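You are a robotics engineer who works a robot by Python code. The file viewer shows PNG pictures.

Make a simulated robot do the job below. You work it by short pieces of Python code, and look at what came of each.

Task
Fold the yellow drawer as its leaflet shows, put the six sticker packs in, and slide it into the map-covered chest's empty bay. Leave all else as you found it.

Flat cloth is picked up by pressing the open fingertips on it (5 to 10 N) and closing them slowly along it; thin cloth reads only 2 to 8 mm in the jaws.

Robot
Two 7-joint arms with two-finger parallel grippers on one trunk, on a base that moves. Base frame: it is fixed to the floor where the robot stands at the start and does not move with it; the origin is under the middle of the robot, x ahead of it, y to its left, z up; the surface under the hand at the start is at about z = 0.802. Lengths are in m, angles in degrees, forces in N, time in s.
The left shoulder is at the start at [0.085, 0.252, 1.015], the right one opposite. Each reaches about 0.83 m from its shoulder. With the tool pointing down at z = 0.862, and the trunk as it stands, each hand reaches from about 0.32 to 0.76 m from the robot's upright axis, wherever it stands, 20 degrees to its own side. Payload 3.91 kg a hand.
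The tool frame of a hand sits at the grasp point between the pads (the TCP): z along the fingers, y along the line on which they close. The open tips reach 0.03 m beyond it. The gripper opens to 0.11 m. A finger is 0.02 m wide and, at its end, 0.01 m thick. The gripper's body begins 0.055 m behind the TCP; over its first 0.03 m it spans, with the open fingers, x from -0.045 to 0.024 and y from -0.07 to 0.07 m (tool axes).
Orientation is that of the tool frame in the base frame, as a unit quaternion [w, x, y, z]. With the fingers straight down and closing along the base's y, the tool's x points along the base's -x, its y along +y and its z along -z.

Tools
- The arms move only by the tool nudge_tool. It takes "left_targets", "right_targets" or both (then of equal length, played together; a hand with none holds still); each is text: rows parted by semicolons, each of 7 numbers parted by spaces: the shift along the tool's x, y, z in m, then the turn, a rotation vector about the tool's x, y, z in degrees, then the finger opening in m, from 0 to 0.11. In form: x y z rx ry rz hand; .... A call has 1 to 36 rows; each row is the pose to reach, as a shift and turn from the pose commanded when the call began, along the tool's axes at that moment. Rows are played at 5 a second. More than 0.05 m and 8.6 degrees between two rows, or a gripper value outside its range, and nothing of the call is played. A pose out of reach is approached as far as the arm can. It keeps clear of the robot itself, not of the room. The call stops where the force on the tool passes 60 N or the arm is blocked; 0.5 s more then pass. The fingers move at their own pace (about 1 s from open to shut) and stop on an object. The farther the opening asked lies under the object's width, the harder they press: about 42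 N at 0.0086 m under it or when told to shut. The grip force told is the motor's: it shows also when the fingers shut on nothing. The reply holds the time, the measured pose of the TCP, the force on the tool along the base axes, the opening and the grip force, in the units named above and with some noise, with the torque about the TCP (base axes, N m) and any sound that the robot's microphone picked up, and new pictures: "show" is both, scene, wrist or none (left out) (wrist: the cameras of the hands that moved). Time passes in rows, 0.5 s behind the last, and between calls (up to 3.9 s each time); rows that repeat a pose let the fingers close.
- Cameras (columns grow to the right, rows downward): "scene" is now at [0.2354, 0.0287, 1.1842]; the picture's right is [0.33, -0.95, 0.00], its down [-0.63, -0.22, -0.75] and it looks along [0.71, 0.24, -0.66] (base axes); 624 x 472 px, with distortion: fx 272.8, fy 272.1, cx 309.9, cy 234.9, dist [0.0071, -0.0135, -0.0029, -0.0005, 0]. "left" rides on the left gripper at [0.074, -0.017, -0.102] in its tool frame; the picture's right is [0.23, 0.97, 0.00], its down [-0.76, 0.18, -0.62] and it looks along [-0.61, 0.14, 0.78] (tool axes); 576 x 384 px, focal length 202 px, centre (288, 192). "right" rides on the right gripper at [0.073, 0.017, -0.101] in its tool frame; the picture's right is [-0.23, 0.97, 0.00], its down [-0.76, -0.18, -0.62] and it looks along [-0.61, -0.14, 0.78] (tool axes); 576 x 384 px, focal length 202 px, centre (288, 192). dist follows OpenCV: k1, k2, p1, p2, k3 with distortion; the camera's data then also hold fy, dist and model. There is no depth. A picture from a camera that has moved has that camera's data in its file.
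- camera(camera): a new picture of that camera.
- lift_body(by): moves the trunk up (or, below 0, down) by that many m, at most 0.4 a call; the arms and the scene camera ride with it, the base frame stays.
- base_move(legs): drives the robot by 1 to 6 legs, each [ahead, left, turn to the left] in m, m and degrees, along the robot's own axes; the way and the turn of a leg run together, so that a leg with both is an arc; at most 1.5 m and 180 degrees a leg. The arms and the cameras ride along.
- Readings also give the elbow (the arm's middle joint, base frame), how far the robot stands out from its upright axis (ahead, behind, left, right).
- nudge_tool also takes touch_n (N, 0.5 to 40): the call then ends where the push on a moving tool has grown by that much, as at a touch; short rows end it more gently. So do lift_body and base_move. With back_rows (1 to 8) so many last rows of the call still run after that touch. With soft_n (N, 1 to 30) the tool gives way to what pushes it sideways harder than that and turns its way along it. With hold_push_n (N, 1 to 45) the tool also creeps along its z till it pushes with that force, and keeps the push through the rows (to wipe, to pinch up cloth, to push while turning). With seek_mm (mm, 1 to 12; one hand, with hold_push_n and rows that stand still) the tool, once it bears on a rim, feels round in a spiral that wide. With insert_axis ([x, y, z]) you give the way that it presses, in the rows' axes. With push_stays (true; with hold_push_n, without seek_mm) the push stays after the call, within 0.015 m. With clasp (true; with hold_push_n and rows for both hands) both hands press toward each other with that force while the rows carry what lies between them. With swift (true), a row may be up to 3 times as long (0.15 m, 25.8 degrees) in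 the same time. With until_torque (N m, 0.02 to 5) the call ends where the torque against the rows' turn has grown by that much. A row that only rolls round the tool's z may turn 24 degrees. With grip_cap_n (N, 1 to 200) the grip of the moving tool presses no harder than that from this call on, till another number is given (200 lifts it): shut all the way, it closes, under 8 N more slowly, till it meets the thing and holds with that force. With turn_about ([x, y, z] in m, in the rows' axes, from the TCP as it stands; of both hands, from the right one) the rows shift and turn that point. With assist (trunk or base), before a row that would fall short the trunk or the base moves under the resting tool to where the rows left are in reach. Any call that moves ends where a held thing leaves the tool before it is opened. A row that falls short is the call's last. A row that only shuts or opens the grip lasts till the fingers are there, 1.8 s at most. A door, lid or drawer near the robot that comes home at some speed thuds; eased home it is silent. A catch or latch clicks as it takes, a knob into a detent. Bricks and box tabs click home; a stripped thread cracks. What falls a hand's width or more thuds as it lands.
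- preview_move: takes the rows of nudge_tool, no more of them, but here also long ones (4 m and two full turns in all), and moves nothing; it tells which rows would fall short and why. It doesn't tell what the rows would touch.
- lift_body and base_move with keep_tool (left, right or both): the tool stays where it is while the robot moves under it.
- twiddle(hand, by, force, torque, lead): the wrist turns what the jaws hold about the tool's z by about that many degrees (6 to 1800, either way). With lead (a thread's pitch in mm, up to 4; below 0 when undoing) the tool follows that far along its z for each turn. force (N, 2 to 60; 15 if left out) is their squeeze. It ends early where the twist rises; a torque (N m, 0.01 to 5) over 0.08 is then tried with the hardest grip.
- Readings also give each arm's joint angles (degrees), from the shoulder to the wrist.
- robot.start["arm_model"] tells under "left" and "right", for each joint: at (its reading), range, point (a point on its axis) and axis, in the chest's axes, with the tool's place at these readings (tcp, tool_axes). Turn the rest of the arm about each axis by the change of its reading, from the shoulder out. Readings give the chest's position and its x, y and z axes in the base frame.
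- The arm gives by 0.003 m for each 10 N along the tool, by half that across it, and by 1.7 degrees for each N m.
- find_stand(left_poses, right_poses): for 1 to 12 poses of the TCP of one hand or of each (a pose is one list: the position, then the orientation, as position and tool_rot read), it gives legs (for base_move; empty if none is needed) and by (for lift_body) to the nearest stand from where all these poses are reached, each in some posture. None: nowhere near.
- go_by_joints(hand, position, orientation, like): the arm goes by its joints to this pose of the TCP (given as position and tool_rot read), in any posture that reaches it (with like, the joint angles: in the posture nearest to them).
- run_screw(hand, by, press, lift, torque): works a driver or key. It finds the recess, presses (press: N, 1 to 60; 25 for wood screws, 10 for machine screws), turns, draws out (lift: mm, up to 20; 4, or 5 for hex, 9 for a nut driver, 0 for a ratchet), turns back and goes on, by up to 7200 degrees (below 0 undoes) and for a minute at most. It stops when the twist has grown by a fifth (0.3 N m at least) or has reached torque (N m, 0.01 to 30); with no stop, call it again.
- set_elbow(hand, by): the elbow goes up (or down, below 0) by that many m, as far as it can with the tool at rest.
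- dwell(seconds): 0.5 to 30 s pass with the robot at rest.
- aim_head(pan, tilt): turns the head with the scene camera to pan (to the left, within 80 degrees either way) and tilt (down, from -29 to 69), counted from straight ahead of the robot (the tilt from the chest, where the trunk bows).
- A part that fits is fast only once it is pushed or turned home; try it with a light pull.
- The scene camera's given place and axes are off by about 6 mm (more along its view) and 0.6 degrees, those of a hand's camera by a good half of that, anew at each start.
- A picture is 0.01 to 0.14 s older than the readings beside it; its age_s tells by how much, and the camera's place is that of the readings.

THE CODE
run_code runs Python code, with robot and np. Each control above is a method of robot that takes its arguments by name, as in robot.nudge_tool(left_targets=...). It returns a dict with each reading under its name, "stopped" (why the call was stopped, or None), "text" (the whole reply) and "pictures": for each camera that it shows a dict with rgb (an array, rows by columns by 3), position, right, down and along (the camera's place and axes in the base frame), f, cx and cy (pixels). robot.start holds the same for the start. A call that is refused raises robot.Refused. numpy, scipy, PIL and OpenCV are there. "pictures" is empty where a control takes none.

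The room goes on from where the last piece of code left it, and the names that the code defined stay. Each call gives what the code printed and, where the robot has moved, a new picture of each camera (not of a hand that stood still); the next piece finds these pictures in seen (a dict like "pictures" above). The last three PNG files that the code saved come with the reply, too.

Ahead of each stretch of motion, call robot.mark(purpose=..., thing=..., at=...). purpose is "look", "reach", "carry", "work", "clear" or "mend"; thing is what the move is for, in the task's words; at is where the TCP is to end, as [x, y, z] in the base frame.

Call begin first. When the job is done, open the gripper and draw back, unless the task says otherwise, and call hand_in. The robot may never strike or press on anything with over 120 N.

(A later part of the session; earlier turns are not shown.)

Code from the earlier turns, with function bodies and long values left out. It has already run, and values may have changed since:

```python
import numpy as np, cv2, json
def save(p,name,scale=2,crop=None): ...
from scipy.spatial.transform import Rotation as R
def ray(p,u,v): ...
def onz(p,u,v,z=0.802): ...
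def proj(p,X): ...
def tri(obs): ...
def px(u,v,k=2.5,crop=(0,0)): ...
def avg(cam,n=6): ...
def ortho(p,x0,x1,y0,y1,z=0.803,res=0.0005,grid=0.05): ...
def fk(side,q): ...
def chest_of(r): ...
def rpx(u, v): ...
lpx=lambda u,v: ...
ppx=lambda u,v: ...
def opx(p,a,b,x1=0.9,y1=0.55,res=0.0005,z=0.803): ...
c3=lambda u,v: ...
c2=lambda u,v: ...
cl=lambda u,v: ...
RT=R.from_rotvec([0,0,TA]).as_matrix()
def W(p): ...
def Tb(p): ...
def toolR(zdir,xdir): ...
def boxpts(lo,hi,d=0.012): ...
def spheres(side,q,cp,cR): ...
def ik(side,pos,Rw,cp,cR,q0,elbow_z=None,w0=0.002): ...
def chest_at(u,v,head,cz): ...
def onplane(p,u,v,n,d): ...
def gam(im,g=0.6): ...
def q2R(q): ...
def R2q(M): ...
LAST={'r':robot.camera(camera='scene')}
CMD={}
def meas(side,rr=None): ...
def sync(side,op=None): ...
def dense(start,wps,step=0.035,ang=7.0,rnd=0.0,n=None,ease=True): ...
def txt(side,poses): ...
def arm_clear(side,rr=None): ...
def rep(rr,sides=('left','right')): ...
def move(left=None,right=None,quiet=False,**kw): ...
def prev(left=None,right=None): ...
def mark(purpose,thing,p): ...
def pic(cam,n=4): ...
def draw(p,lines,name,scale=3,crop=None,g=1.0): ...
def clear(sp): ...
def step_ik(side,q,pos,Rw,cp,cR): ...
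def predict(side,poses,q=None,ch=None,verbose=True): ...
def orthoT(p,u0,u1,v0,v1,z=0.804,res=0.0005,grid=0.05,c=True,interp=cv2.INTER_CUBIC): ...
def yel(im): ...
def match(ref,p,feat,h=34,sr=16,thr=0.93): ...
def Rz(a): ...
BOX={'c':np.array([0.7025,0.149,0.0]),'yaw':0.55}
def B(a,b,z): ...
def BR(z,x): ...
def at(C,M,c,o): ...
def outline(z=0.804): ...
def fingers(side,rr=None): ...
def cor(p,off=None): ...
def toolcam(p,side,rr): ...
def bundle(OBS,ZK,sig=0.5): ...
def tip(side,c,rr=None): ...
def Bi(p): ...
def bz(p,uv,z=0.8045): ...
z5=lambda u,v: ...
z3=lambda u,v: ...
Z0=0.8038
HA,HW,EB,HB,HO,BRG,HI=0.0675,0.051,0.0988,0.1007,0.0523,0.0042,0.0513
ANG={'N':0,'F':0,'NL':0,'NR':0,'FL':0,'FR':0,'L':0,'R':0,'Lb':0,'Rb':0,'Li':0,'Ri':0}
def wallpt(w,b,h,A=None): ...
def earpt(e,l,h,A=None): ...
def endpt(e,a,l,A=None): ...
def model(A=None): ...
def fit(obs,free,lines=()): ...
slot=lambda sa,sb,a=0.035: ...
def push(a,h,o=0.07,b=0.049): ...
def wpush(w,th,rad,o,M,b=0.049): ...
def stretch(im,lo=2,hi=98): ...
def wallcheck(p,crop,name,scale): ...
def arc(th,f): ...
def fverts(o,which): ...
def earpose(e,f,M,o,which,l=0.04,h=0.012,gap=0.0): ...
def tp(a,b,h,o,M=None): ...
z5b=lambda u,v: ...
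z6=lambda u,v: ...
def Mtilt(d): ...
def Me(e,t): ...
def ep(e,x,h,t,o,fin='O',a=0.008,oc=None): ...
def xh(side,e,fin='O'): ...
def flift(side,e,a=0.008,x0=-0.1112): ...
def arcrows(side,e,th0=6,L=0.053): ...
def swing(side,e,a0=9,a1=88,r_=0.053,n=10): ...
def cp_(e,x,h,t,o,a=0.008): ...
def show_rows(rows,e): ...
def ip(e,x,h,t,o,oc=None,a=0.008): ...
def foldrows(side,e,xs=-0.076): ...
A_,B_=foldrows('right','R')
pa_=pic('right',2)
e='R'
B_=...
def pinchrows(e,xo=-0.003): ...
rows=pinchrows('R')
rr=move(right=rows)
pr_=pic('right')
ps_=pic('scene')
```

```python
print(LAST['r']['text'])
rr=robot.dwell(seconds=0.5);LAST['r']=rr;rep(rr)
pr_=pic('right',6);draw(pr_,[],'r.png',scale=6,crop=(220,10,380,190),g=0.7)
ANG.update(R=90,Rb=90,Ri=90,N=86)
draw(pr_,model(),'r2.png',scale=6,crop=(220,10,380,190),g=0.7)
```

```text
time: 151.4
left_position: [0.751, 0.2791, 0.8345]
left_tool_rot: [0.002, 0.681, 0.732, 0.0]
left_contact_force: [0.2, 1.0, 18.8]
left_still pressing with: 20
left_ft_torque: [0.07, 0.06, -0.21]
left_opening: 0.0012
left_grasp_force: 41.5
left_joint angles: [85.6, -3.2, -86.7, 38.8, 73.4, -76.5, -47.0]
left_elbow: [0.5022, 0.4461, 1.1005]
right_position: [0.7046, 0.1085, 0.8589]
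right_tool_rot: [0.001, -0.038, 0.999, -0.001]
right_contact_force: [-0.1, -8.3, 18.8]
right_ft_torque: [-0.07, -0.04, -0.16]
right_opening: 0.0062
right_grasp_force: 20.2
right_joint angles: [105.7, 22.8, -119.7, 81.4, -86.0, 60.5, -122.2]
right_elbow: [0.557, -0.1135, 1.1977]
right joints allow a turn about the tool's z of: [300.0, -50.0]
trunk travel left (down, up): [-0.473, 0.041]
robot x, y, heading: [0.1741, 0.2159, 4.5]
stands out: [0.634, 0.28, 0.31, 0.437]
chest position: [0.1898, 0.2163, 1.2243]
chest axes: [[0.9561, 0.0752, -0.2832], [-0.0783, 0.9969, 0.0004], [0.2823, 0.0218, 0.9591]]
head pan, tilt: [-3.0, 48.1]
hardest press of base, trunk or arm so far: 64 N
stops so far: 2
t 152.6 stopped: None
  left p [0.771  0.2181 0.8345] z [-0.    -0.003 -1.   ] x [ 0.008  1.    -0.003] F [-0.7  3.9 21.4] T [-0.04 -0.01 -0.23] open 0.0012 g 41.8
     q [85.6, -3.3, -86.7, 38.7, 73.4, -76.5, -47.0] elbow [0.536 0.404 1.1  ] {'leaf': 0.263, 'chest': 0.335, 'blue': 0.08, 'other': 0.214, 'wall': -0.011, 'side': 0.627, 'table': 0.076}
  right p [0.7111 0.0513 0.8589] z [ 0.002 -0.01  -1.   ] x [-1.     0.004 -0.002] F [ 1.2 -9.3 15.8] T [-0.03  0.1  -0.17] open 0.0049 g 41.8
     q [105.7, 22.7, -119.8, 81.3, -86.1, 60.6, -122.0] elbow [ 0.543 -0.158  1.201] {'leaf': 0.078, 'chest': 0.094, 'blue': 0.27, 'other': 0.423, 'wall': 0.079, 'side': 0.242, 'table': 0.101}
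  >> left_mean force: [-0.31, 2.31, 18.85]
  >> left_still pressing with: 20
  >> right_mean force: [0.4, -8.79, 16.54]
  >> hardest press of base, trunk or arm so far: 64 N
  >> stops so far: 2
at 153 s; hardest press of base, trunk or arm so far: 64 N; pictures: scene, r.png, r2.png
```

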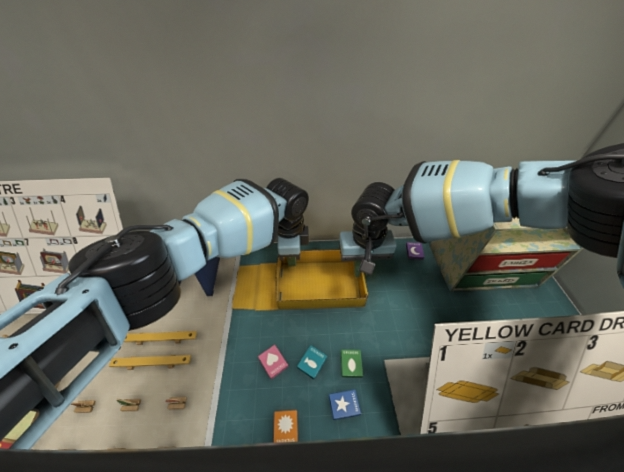

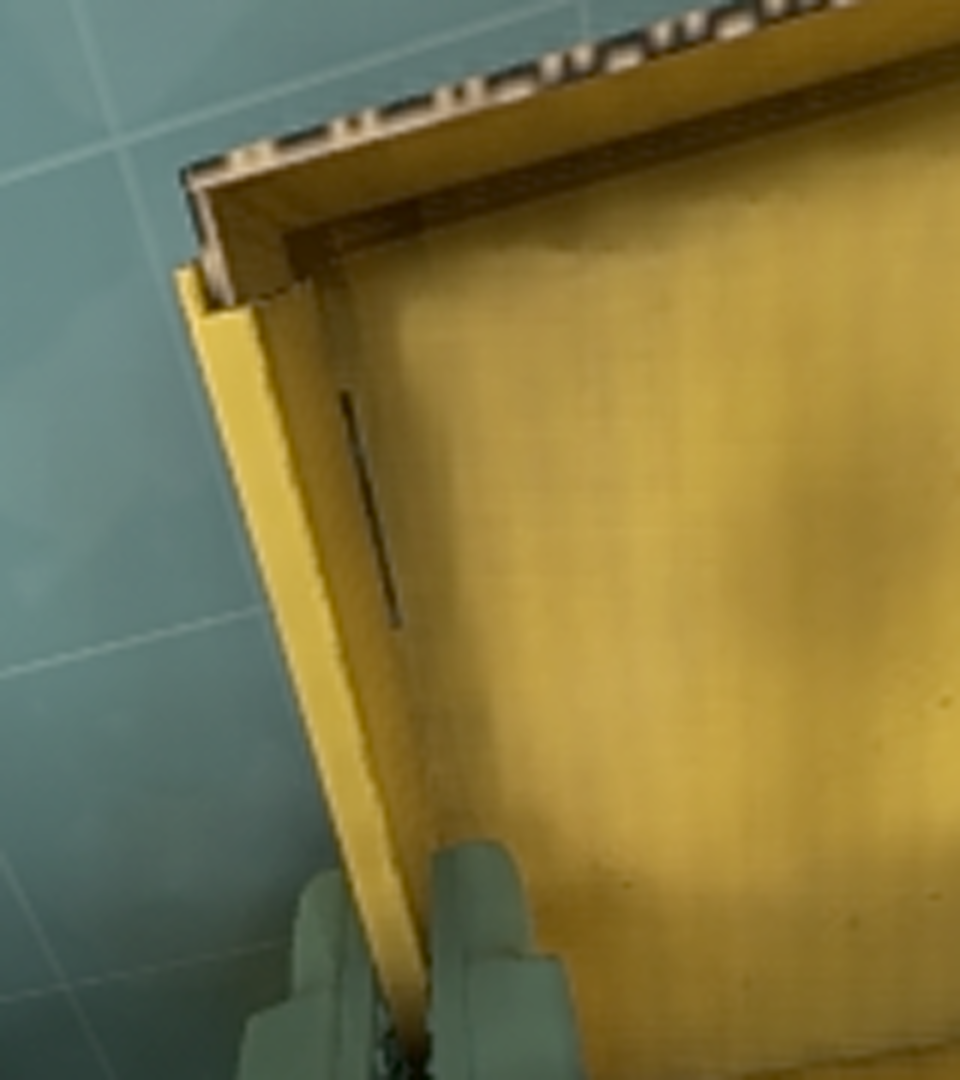

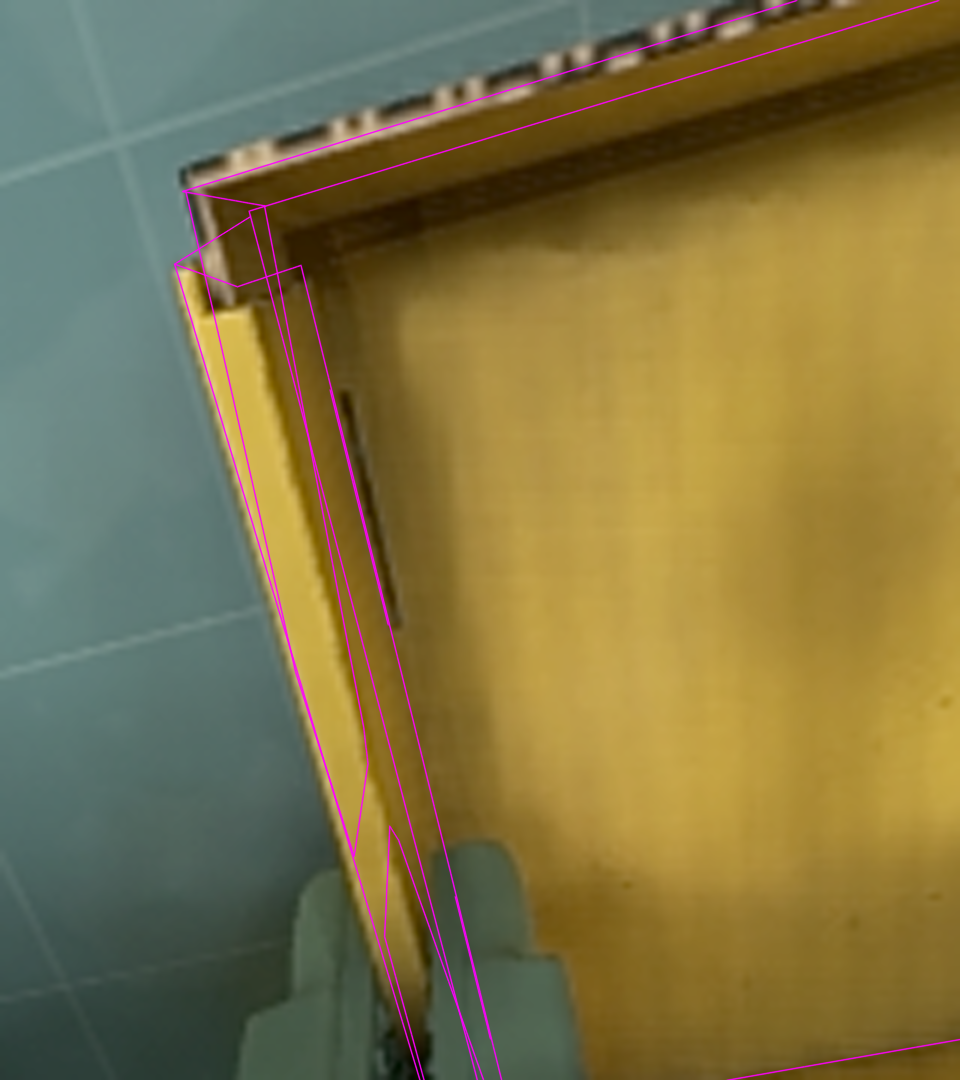

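```python
rows=[ep('R',-0.003,h,0,0.005,oc=0.0) for h in (0.018,0.017,0.015,0.013,0.011,0.010)]
rr=move(right=rows,grip_cap_n=10)
print(xh('right','R'),xh('right','R','I'))
pr2_=pic('right',6);draw(pr2_,[],'r.png',scale=6,crop=(220,10,380,190),g=0.7)
```

```text
t 154.1 stopped: None
  right p [0.7111 0.0514 0.8589] z [ 0.002 -0.01  -1.   ] x [-1.     0.004 -0.002] F [-6.4 -8.9 34. ] T [-0.3   0.07 -0.17] open 0.0055 g 10.6
     q [105.5, 22.6, -119.6, 80.8, -86.0, 60.7, -122.4] elbow [ 0.546 -0.156  1.195] {'leaf': 0.078, 'chest': 0.095, 'blue': 0.27, 'other': 0.422, 'wall': 0.08, 'side': 0.243, 'table': 0.102}
  >> left_still pressing with: 20
  >> right joints allow a turn about the tool's z of: [300.0, -50.0]
  >> hardest press of base, trunk or arm so far: 64 N
  >> stops so far: 2
[-0.0023  0.0251  0.0087] [0.0032 0.0251 0.0088]
at 154 s; hardest press of base, trunk or arm so far: 64 N; pictures: scene, r.png
```

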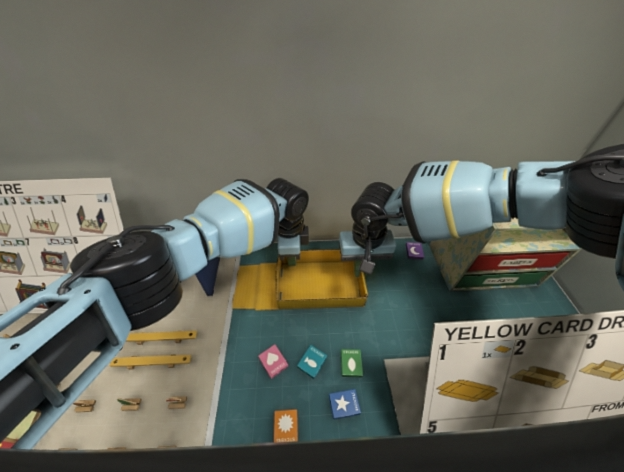

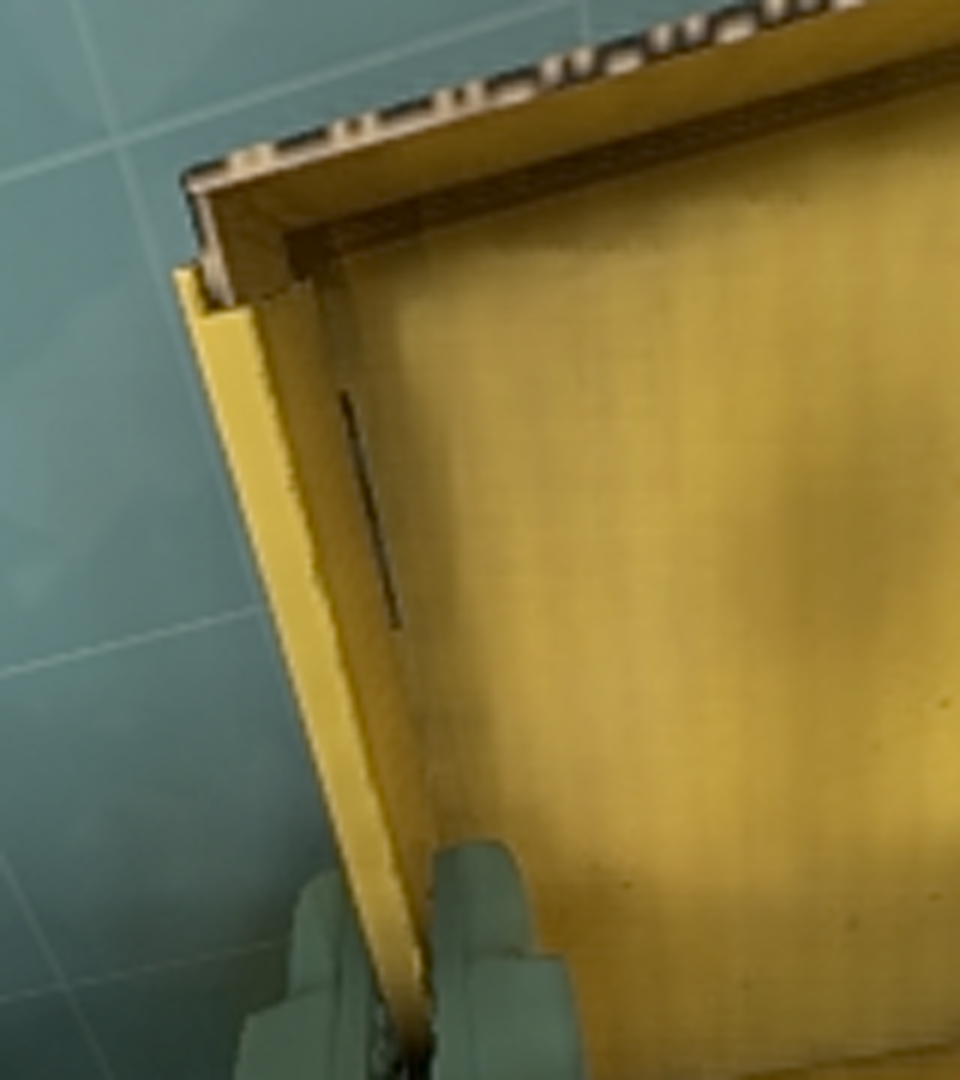

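```python
rows=[cp_('R',0.0,h,0,o) for h,o in ((0.016,0.0),(0.021,0.0),(0.023,0.009),(0.024,0.013),(0.025,0.016))]
rr=move(right=rows,grip_cap_n=200)
print(xh('right','R'),xh('right','R','I'))
pr2_=pic('right',6);draw(pr2_,[],'r.png',scale=6,crop=(220,10,380,190),g=0.7)
ps_=pic('scene',6);draw(ps_,[],'s.png',scale=8,crop=(300,230,400,320),g=0.8)
```

```text
t 156.5 stopped: None
  right p [0.7088 0.0513 0.8421] z [ 0.     0.004 -1.   ] x [-1.    -0.002 -0.   ] F [-0.4  1.1 -0.6] T [ 0.02 -0.01 -0.01] open 0.016 g 0.5
     q [103.9, 22.8, -119.9, 80.7, -87.0, 58.9, -122.6] elbow [ 0.543 -0.157  1.189] {'leaf': 0.07, 'chest': 0.086, 'blue': 0.271, 'other': 0.423, 'wall': 0.081, 'side': 0.242, 'table': 0.085}
  >> left_still pressing with: 20
  >> right joints allow a turn about the tool's z of: [300.0, -40.0]
  >> hardest press of base, trunk or arm so far: 64 N
  >> stops so far: 2
[-0.0072  0.0083  0.0064] [0.0088 0.0083 0.0064]
at 157 s; hardest press of base, trunk or arm so far: 64 N; pictures: scene, right, r.png, s.png
```

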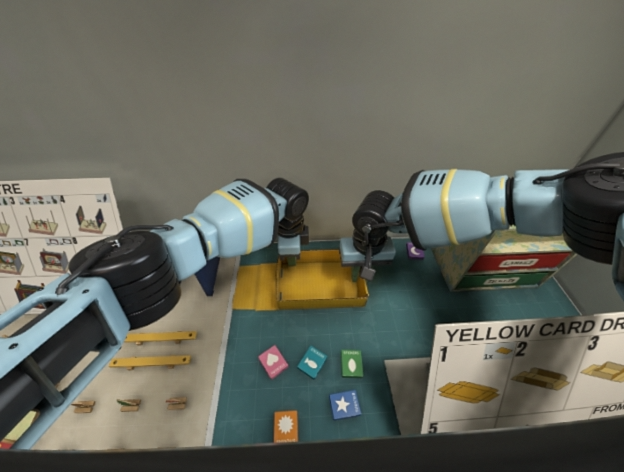

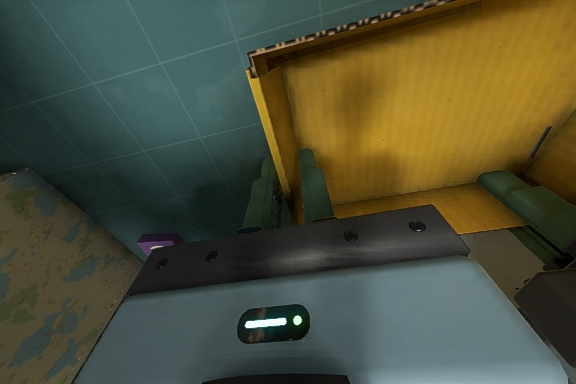

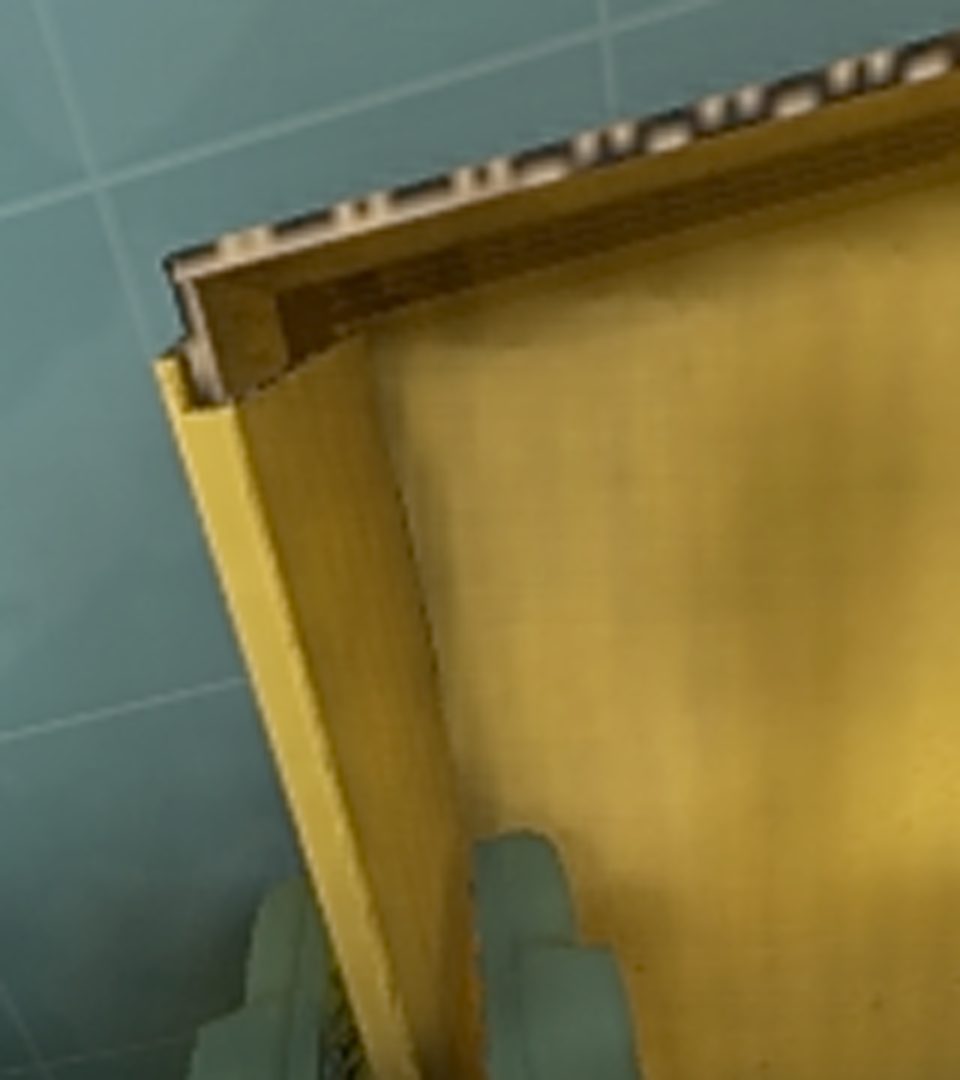

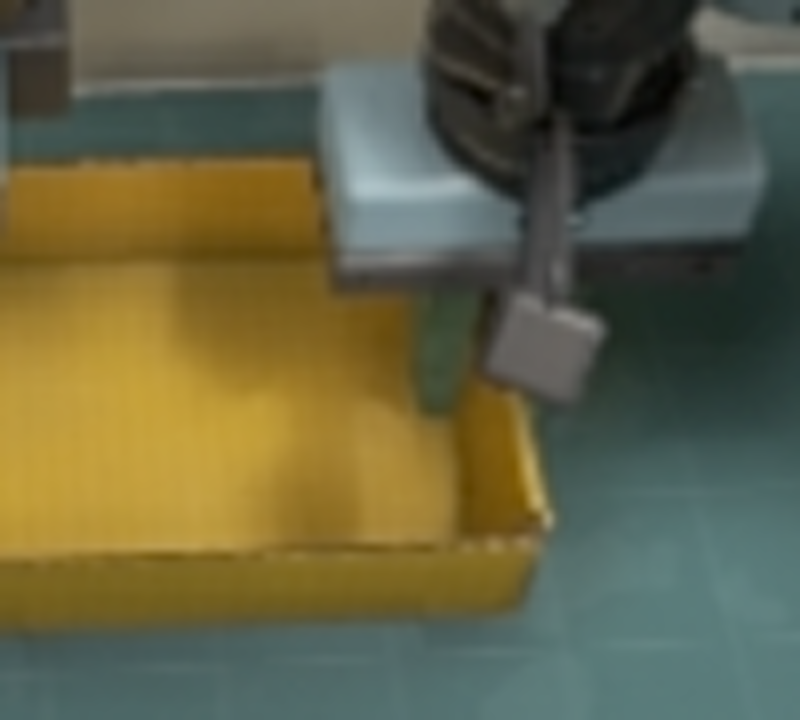

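```python
def move(left=None,right=None,quiet=False,**kw):
    a={};n=max(len(left or []),len(right or []));L={}
    for sd,ps in(('left',left),('right',right)):
        if ps: L[sd]=list(ps)+[ps[-1]]*(n-len(ps));a[sd+'_targets']=txt(sd,L[sd])
    rr=robot.nudge_tool(**a,**kw);LAST['r']=rr
    for sd in L:
        CMD[sd]=L[sd][-1]
        p,M=meas(sd);F=np.linalg.norm(rr[sd+'_contact_force']);d=np.linalg.norm(p-CMD[sd][0])
        if rr['stopped'] or kw.get('hold_push_n') or kw.get('soft_n') or (d>0.012 and F<5): sync(sd);print('(synced %s, off %.4f, F %.1f)'%(sd,d,F))
    if not quiet: rep(rr,list(L))
    return rr
sync('right',0.016);e='R'
rows=[ip(e,0.008,0.011,-5,0.016),ip(e,0.0068,0.012,-10,0.016)]+[ip(e,x,h,-10,0.016) for x,h in zip(np.linspace(0.006,0.002,8),np.linspace(0.011,0.0035,8))]
predict('right',rows)
rr=move(right=rows)
print(xh('right','R'),xh('right','R','I'))
pr2_=pic('right',6);draw(pr2_,[],'r.png',scale=6,crop=(220,10,380,190),g=0.7)
```

```text
pred right [ 105.   17. -123.   77.  -89.   65. -118.] elbow [ 0.552 -0.123  1.192] err 0.0 {'leaf': 0.074, 'chest': 0.103, 'blue': 0.253, 'other': 0.406, 'wall': 0.08, 'side': 0.259, 'table': 0.073}
t 158.7 stopped: None
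  right p [0.7095 0.0511 0.8402] z [-0.004 -0.167 -0.986] x [-1.    -0.01   0.006] F [0.3 2.  0.8] T [ 0.06  0.07 -0.03] open 0.016 g 0.6
     q [104.5, 16.7, -122.9, 77.0, -88.9, 65.5, -119.1] elbow [ 0.553 -0.123  1.193] {'leaf': 0.073, 'chest': 0.113, 'blue': 0.256, 'other': 0.409, 'wall': 0.079, 'side': 0.275, 'table': 0.074}
  >> left_still pressing with: 20
  >> right joints allow a turn about the tool's z of: [290.0, -50.0]
  >> hardest press of base, trunk or arm so far: 64 N
  >> stops so far: 2
[-0.0125  0.0082  0.007 ] [0.0033 0.0055 0.0069]
at 159 s; hardest press of base, trunk or arm so far: 64 N; pictures: scene, right, r.png
```

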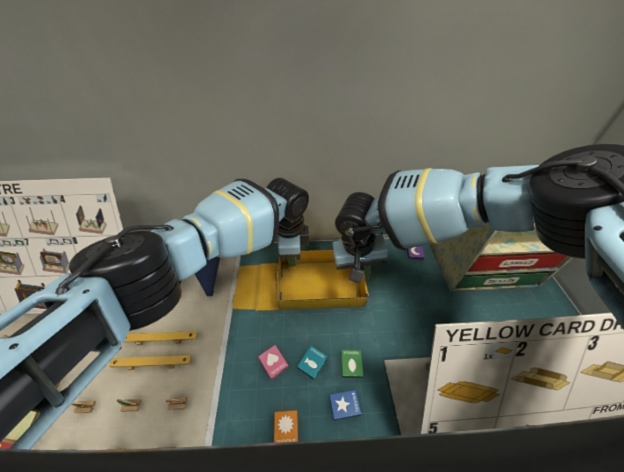

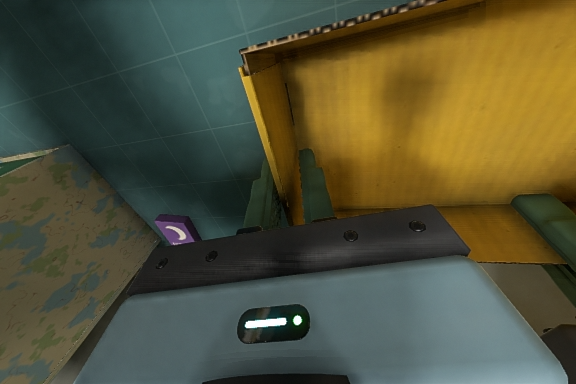

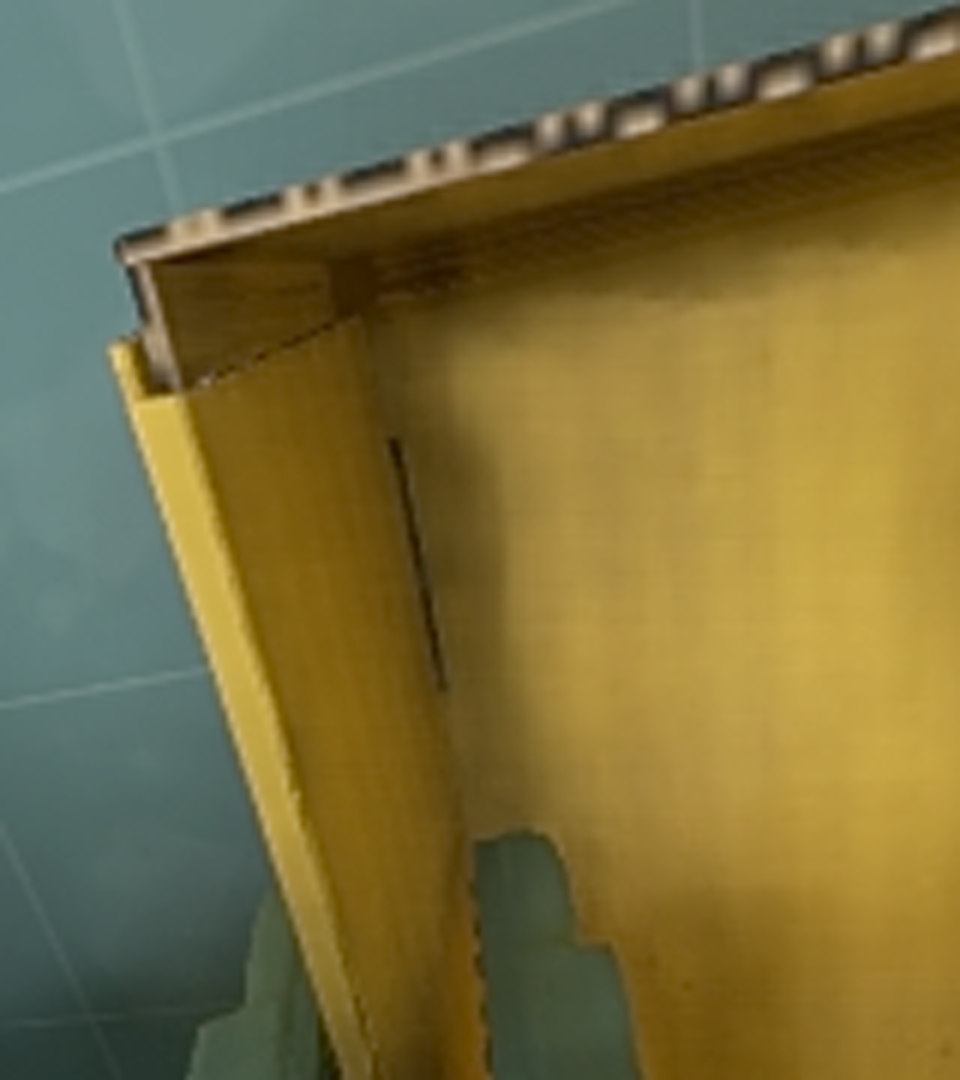

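```python
def Mi(e,t,phi):
    sb=1 if e=='L' else -1
    return Me(e,t)@R.from_rotvec([0,-np.radians(phi),0]).as_matrix()
def lp(e,x,h,t,phi,o,a,oc=None):
    "inner pad's lowest tip corner (camera side) at x,h,a; hand leaned by phi toward the robot"
    sb=1 if e=='L' else -1;M=Mi(e,t,phi);p=at(B(a,sb*(HB-x),Z0+h),M,(0.01,-sb*o/2,0.03),o);return (p[0],M,o if oc is None else oc)
def xha(e,pose,c):
    sb=1 if e=='L' else -1;q=Bi(pose[0]+pose[1]@np.array(c));return np.array([HB-sb*q[1],q[2]-Z0,q[0]]).round(4)
g=lp('R',0.003,0.012,-10,48,0.016,0.038);print(g[1].round(3))
for nm,c in(('edge',(0.024,0,-0.055)),('edge in',(0.024,0.07,-0.055)),('cam',(0.073,0.017,-0.101)),('far corner',(-0.01,0.008,0.03)),('block',(-0.045,0,-0.055))): print(nm,xha('R',g,c))
rows=dense(CMD['right'],[lp('R',0.003,0.008,-10,16,0.016,0.012),lp('R',0.003,0.011,-10,32,0.016,0.028),g],step=0.012,ang=5)
q_,sps,mn=predict('right',rows)
for i in range(0,len(rows),2): print(i,clear(sps[i]))
print(prev(right=rows))
```

```text
[[-0.669 -0.     0.743]
 [-0.129  0.985 -0.116]
 [-0.732 -0.174 -0.659]]
edge [ 0.0032  0.0592 -0.0345]
edge in [ 0.0721  0.047  -0.0345]
cam [ 0.019   0.0507 -0.1015]
far corner [0.0056 0.0266 0.0514]
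block [0.0121 0.1097 0.0116]
pred right [ 104.   20. -134.  101. -158.   67.  -65.] elbow [ 0.546 -0.145  1.185] err 0.0 {'leaf': 0.025, 'chest': 0.113, 'blue': 0.257, 'other': 0.41, 'wall': 0.082, 'side': 0.253, 'table': 0.027}
0 {'leaf': 0.076, 'chest': 0.113, 'blue': 0.258, 'other': 0.411, 'wall': 0.082, 'side': 0.272, 'table': 0.074}
2 {'leaf': 0.085, 'chest': 0.116, 'blue': 0.257, 'other': 0.41, 'wall': 0.093, 'side': 0.265, 'table': 0.078}
4 {'leaf': 0.07, 'chest': 0.118, 'blue': 0.257, 'other': 0.41, 'wall': 0.103, 'side': 0.261, 'table': 0.078}
6 {'leaf': 0.055, 'chest': 0.117, 'blue': 0.258, 'other': 0.411, 'wall': 0.112, 'side': 0.258, 'table': 0.07}
8 {'leaf': 0.039, 'chest': 0.116, 'blue': 0.259, 'other': 0.413, 'wall': 0.122, 'side': 0.255, 'table': 0.049}
10 {'leaf': 0.027, 'chest': 0.115, 'blue': 0.261, 'other': 0.415, 'wall': 0.13, 'side': 0.253, 'table': 0.03}
every row is in reach
None
at 159 s; hardest press of base, trunk or arm so far: 64 N; pictures: scene
```

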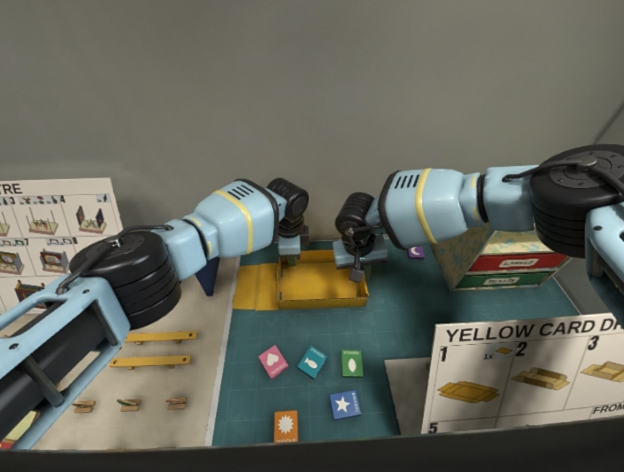

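```python
g=lp('R',0.003,0.011,-10,47,0.016,0.041)
rows=dense(CMD['right'],[lp('R',0.003,0.008,-10,16,0.016,0.014),lp('R',0.003,0.011,-10,32,0.016,0.03),g],step=0.012,ang=5)
mark('work','yellow drawer: right inner wall tabs',g[0])
rr=move(right=rows[:7],quiet=True);cl=arm_clear('right',rr);print(cl,Tb(rr['right_elbow']),Tb(rr['right_contact_force']))
q_,sps,mn=predict('right',rows[7:])
if mn['leaf']>0.015 and not rr['stopped']:
    rr=move(right=rows[7:])
    pm=meas('right');print('edge',xha('R',pm,(0.024,0,-0.055)),'tip',xha('R',pm,(0.01,0.008,0.03)))
pr2_=pic('right',6);draw(pr2_,[],'r.png',scale=3,crop=(130,0,480,260),g=0.7)
ps_=pic('scene');draw(ps_,[],'s.png',scale=4,crop=(240,170,520,380))
```

```text
{'leaf': 0.055, 'chest': 0.109, 'blue': 0.257, 'other': 0.411, 'wall': 0.108, 'side': 0.243, 'table': 0.073} [ 0.543  -0.1573  1.1906] [-1.0518  1.8904  1.3   ]
pred right [ 101.   23. -128.  100. -158.   68.  -71.] elbow [ 0.538 -0.159  1.168] err 0.0 {'leaf': 0.026, 'chest': 0.109, 'blue': 0.258, 'other': 0.412, 'wall': 0.113, 'side': 0.239, 'table': 0.029}
t 162.5 stopped: None
  right p [0.7273 0.0514 0.8445] z [ 0.731 -0.112 -0.673] x [-0.682 -0.128 -0.72 ] F [ 0.9  1.8 -1.2] T [ 0.06 -0.    0.01] open 0.0161 g 0.6
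     q [100.5, 23.2, -127.9, 100.5, -158.5, 67.5, -71.8] elbow [ 0.539 -0.161  1.166] {'leaf': 0.026, 'chest': 0.109, 'blue': 0.26, 'other': 0.414, 'wall': 0.126, 'side': 0.237, 'table': 0.03}
  >> left_still pressing with: 20
  >> right joints allow a turn about the tool's z of: [260.0, -110.0]
  >> hardest press of base, trunk or arm so far: 64 N
  >> stops so far: 2
edge [ 0.0039  0.0604 -0.0317] tip [0.004  0.012  0.0399]
at 163 s; hardest press of base, trunk or arm so far: 64 N; pictures: scene, right, r.png, s.png
```

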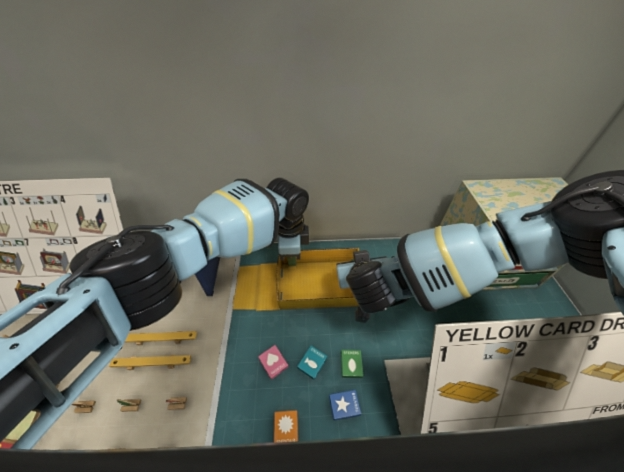

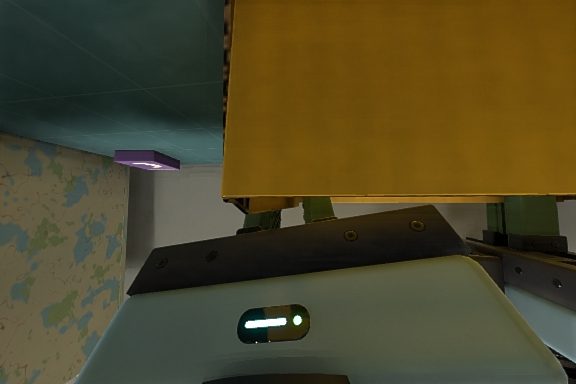

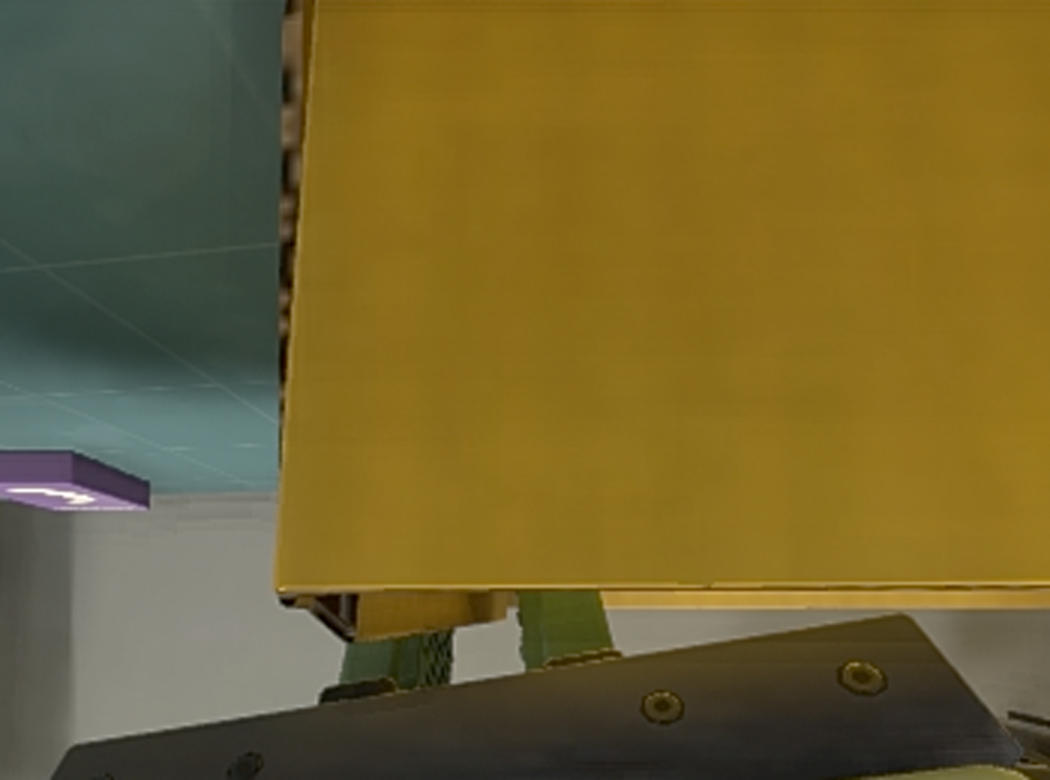

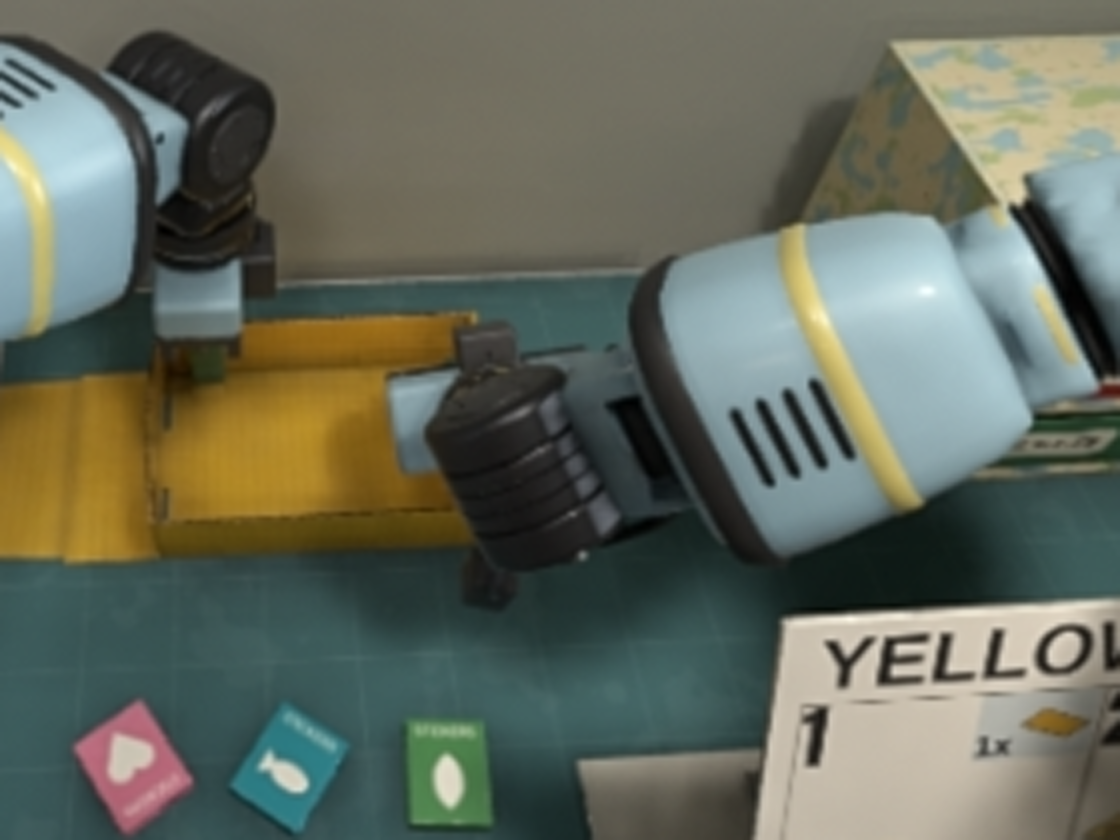

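```python
p,M,o=CMD['right']
rows=[(p+[0,-min(d*0.3,0.0008),-d],M,o) for d in (0.002,0.004,0.005,0.006,0.007,0.008,0.009,0.010,0.011,0.012)]
rr=move(right=rows,touch_n=14)
pm=meas('right');print('edge',xha('R',pm,(0.024,0,-0.055)),'tip',xha('R',pm,(0.01,0.008,0.03)))
pr2_=pic('right',6);draw(pr2_,[],'r.png',scale=6,crop=(190,140,370,260),g=0.7)
```

```text
t 164.7 stopped: None
  right p [0.7287 0.0507 0.8365] z [ 0.727 -0.114 -0.677] x [-0.687 -0.128 -0.716] F [-1.2  1.   8.7] T [0.01 0.46 0.03] open 0.016 g 0.7
     q [99.4, 22.7, -127.9, 99.1, -158.7, 66.8, -71.8] elbow [ 0.54  -0.16   1.165] {'leaf': 0.028, 'chest': 0.108, 'blue': 0.26, 'other': 0.414, 'wall': 0.126, 'side': 0.239, 'table': 0.023}
  >> left_still pressing with: 20
  >> right joints allow a turn about the tool's z of: [250.0, -110.0]
  >> hardest press of base, trunk or arm so far: 64 N
  >> stops so far: 2
edge [ 0.0033  0.0528 -0.0302] tip [0.0033 0.0039 0.0412]
at 165 s; hardest press of base, trunk or arm so far: 64 N; pictures: scene, right, r.png
```

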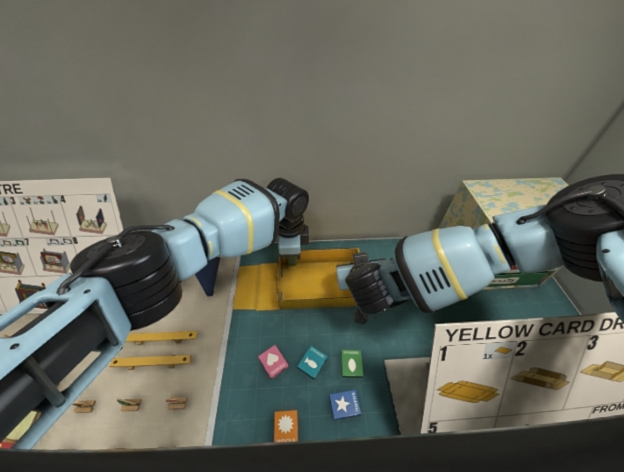

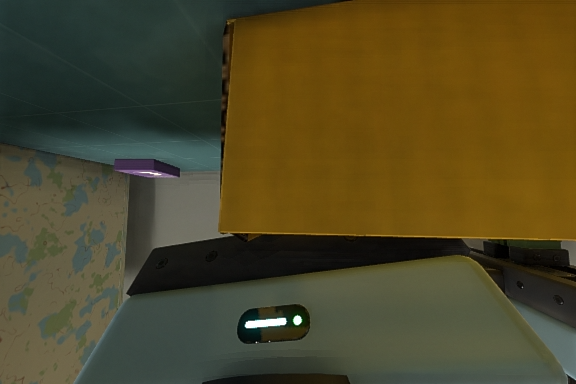

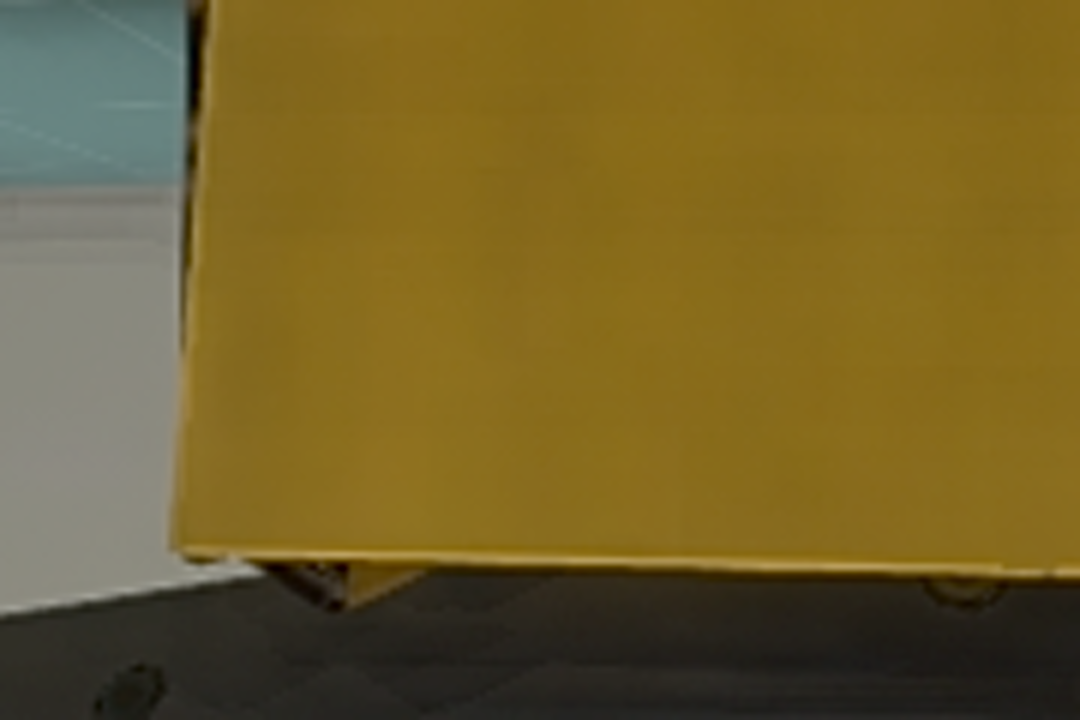

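```python
p,M,o=CMD['right'];E0=p+M@np.array([0.024,0,-0.055])
rows=[at(E0+[0,-d,-dz],Mi('R',-10,ph),(0.024,0,-0.055),o) for d,dz,ph in[(.0006,.0003,47.5),(.0012,.0006,48),(.0018,.001,48.5),(.0024,.0014,48.5),(.003,.0018,48.5),(.0035,.002,48.5)]]
rr=move(right=rows)
pm=meas('right');print('edge',xha('R',pm,(0.024,0,-0.055)),'tip',xha('R',pm,(0.01,0.008,0.03)));rep(rr,['left'])
pr2_=pic('right',6);draw(pr2_,[],'r.png',scale=6,crop=(190,140,370,260),g=0.7)
```

```text
t 166.5 stopped: None
  right p [0.7281 0.0507 0.8365] z [ 0.74  -0.112 -0.663] x [-0.672 -0.131 -0.729] F [-1.3  5.4 11.6] T [-0.05  0.52 -0.2 ] open 0.0159 g 0.7
     q [99.1, 22.8, -128.1, 99.2, -160.4, 67.5, -70.9] elbow [ 0.539 -0.159  1.162] {'leaf': 0.027, 'chest': 0.108, 'blue': 0.261, 'other': 0.415, 'wall': 0.126, 'side': 0.239, 'table': 0.021}
  >> left_still pressing with: 20
  >> right joints allow a turn about the tool's z of: [250.0, -120.0]
  >> hardest press of base, trunk or arm so far: 64 N
  >> stops so far: 2
edge [ 0.0031  0.0517 -0.0312] tip [0.0032 0.0041 0.0411]
t 166.5 stopped: None
  left p [0.7708 0.2186 0.834 ] z [-0.    -0.006 -1.   ] x [ 0.001  1.    -0.006] F [-0.4  0.6 21.5] T [0.13 0.04 0.01] open 0.0012 g 42.1
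     q [85.5, -3.8, -86.4, 37.8, 73.3, -76.5, -47.1] elbow [0.537 0.403 1.101] {'leaf': 0.263, 'chest': 0.334, 'blue': 0.081, 'other': 0.215, 'wall': -0.013, 'side': 0.626, 'table': 0.078}
  >> left_still pressing with: 20
  >> right joints allow a turn about the tool's z of: [250.0, -120.0]
  >> hardest press of base, trunk or arm so far: 64 N
  >> stops so far: 2
at 167 s; hardest press of base, trunk or arm so far: 64 N; pictures: scene, r.png
```

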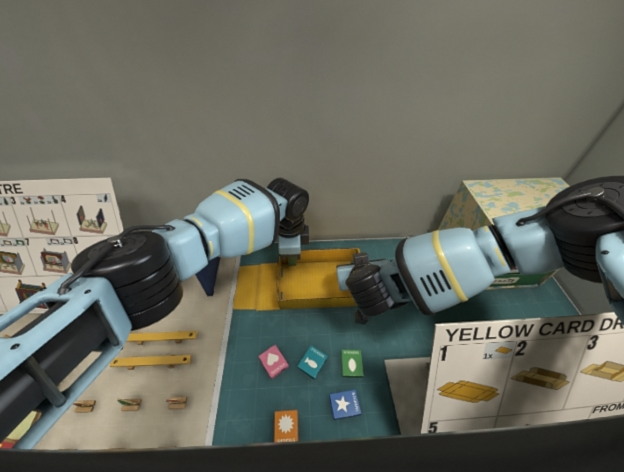

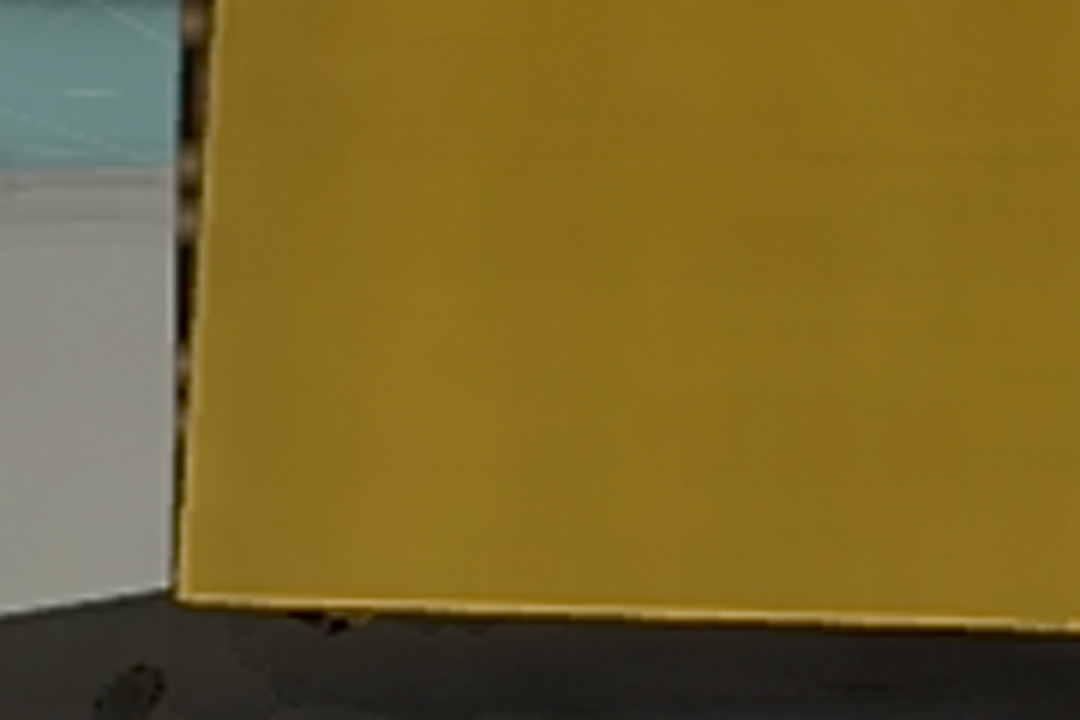

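```python
def campose(pT,z,x,ref,refpose):
    M=toolR(z,x);p0,M0=refpose;q=dict(ref);D=RT@M@M0.T@RT.T
    q['position']=W(pT)+D@(np.array(ref['position'])-W(p0))
    for k in('right','down','along'): q[k]=D@np.array(ref[k])
    return q
def ona(p,uv,a,e='R'):
    sb=1 if e=='L' else -1;o,d=ray(cor(p),*uv);o=Bi(Tb(o));d=Rz(BOX['yaw']).T@Tb(d);t=(a-o[0])/d[0];q=o+t*d;return np.array([HB-sb*q[1],q[2]-Z0]).round(4)
ref=meas('right')
P1=campose([0.7273,0.0514,0.8445],[0.731,-0.112,-0.673],[-0.682,-0.128,-0.72],pr2_,ref)
P2=campose([0.7287,0.0507,0.8365],[0.727,-0.114,-0.677],[-0.687,-0.128,-0.716],pr2_,ref)
print('apex',ona(P1,px(350,641,3,(130,0)),-0.0645),ona(P2,px(338,611,6,(190,140)),-0.0645),ona(pr2_,px(336,633,6,(190,140)),-0.0645))
print('near wall top corner',ona(P1,px(277,591,3,(130,0)),-0.069),ona(P2,px(172,552,6,(190,140)),-0.069),ona(pr2_,px(177,598,6,(190,140)),-0.069))
print('outer top',ona(P1,px(281,604,3,(130,0)),-0.067),ona(P2,px(188,562,6,(190,140)),-0.067))
print(Bi(Tb(pr2_['position'])))
draw(pr2_,[],'r.png',scale=2,g=0.5)
pl_=pic('left');draw(pl_,[],'l.png',scale=2,g=0.7)
```

```text
apex [0.0043 0.055 ] [0.0043 0.0537] [0.0036 0.053 ]
near wall top corner [0.0005 0.0513] [0.    0.051] [-0.0006  0.0509]
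outer top [-0.0002  0.0522] [-0.0004  0.0517]
[-0.0982 -0.0824  0.8478]
at 167 s; hardest press of base, trunk or arm so far: 64 N; pictures: r.png, l.png
```

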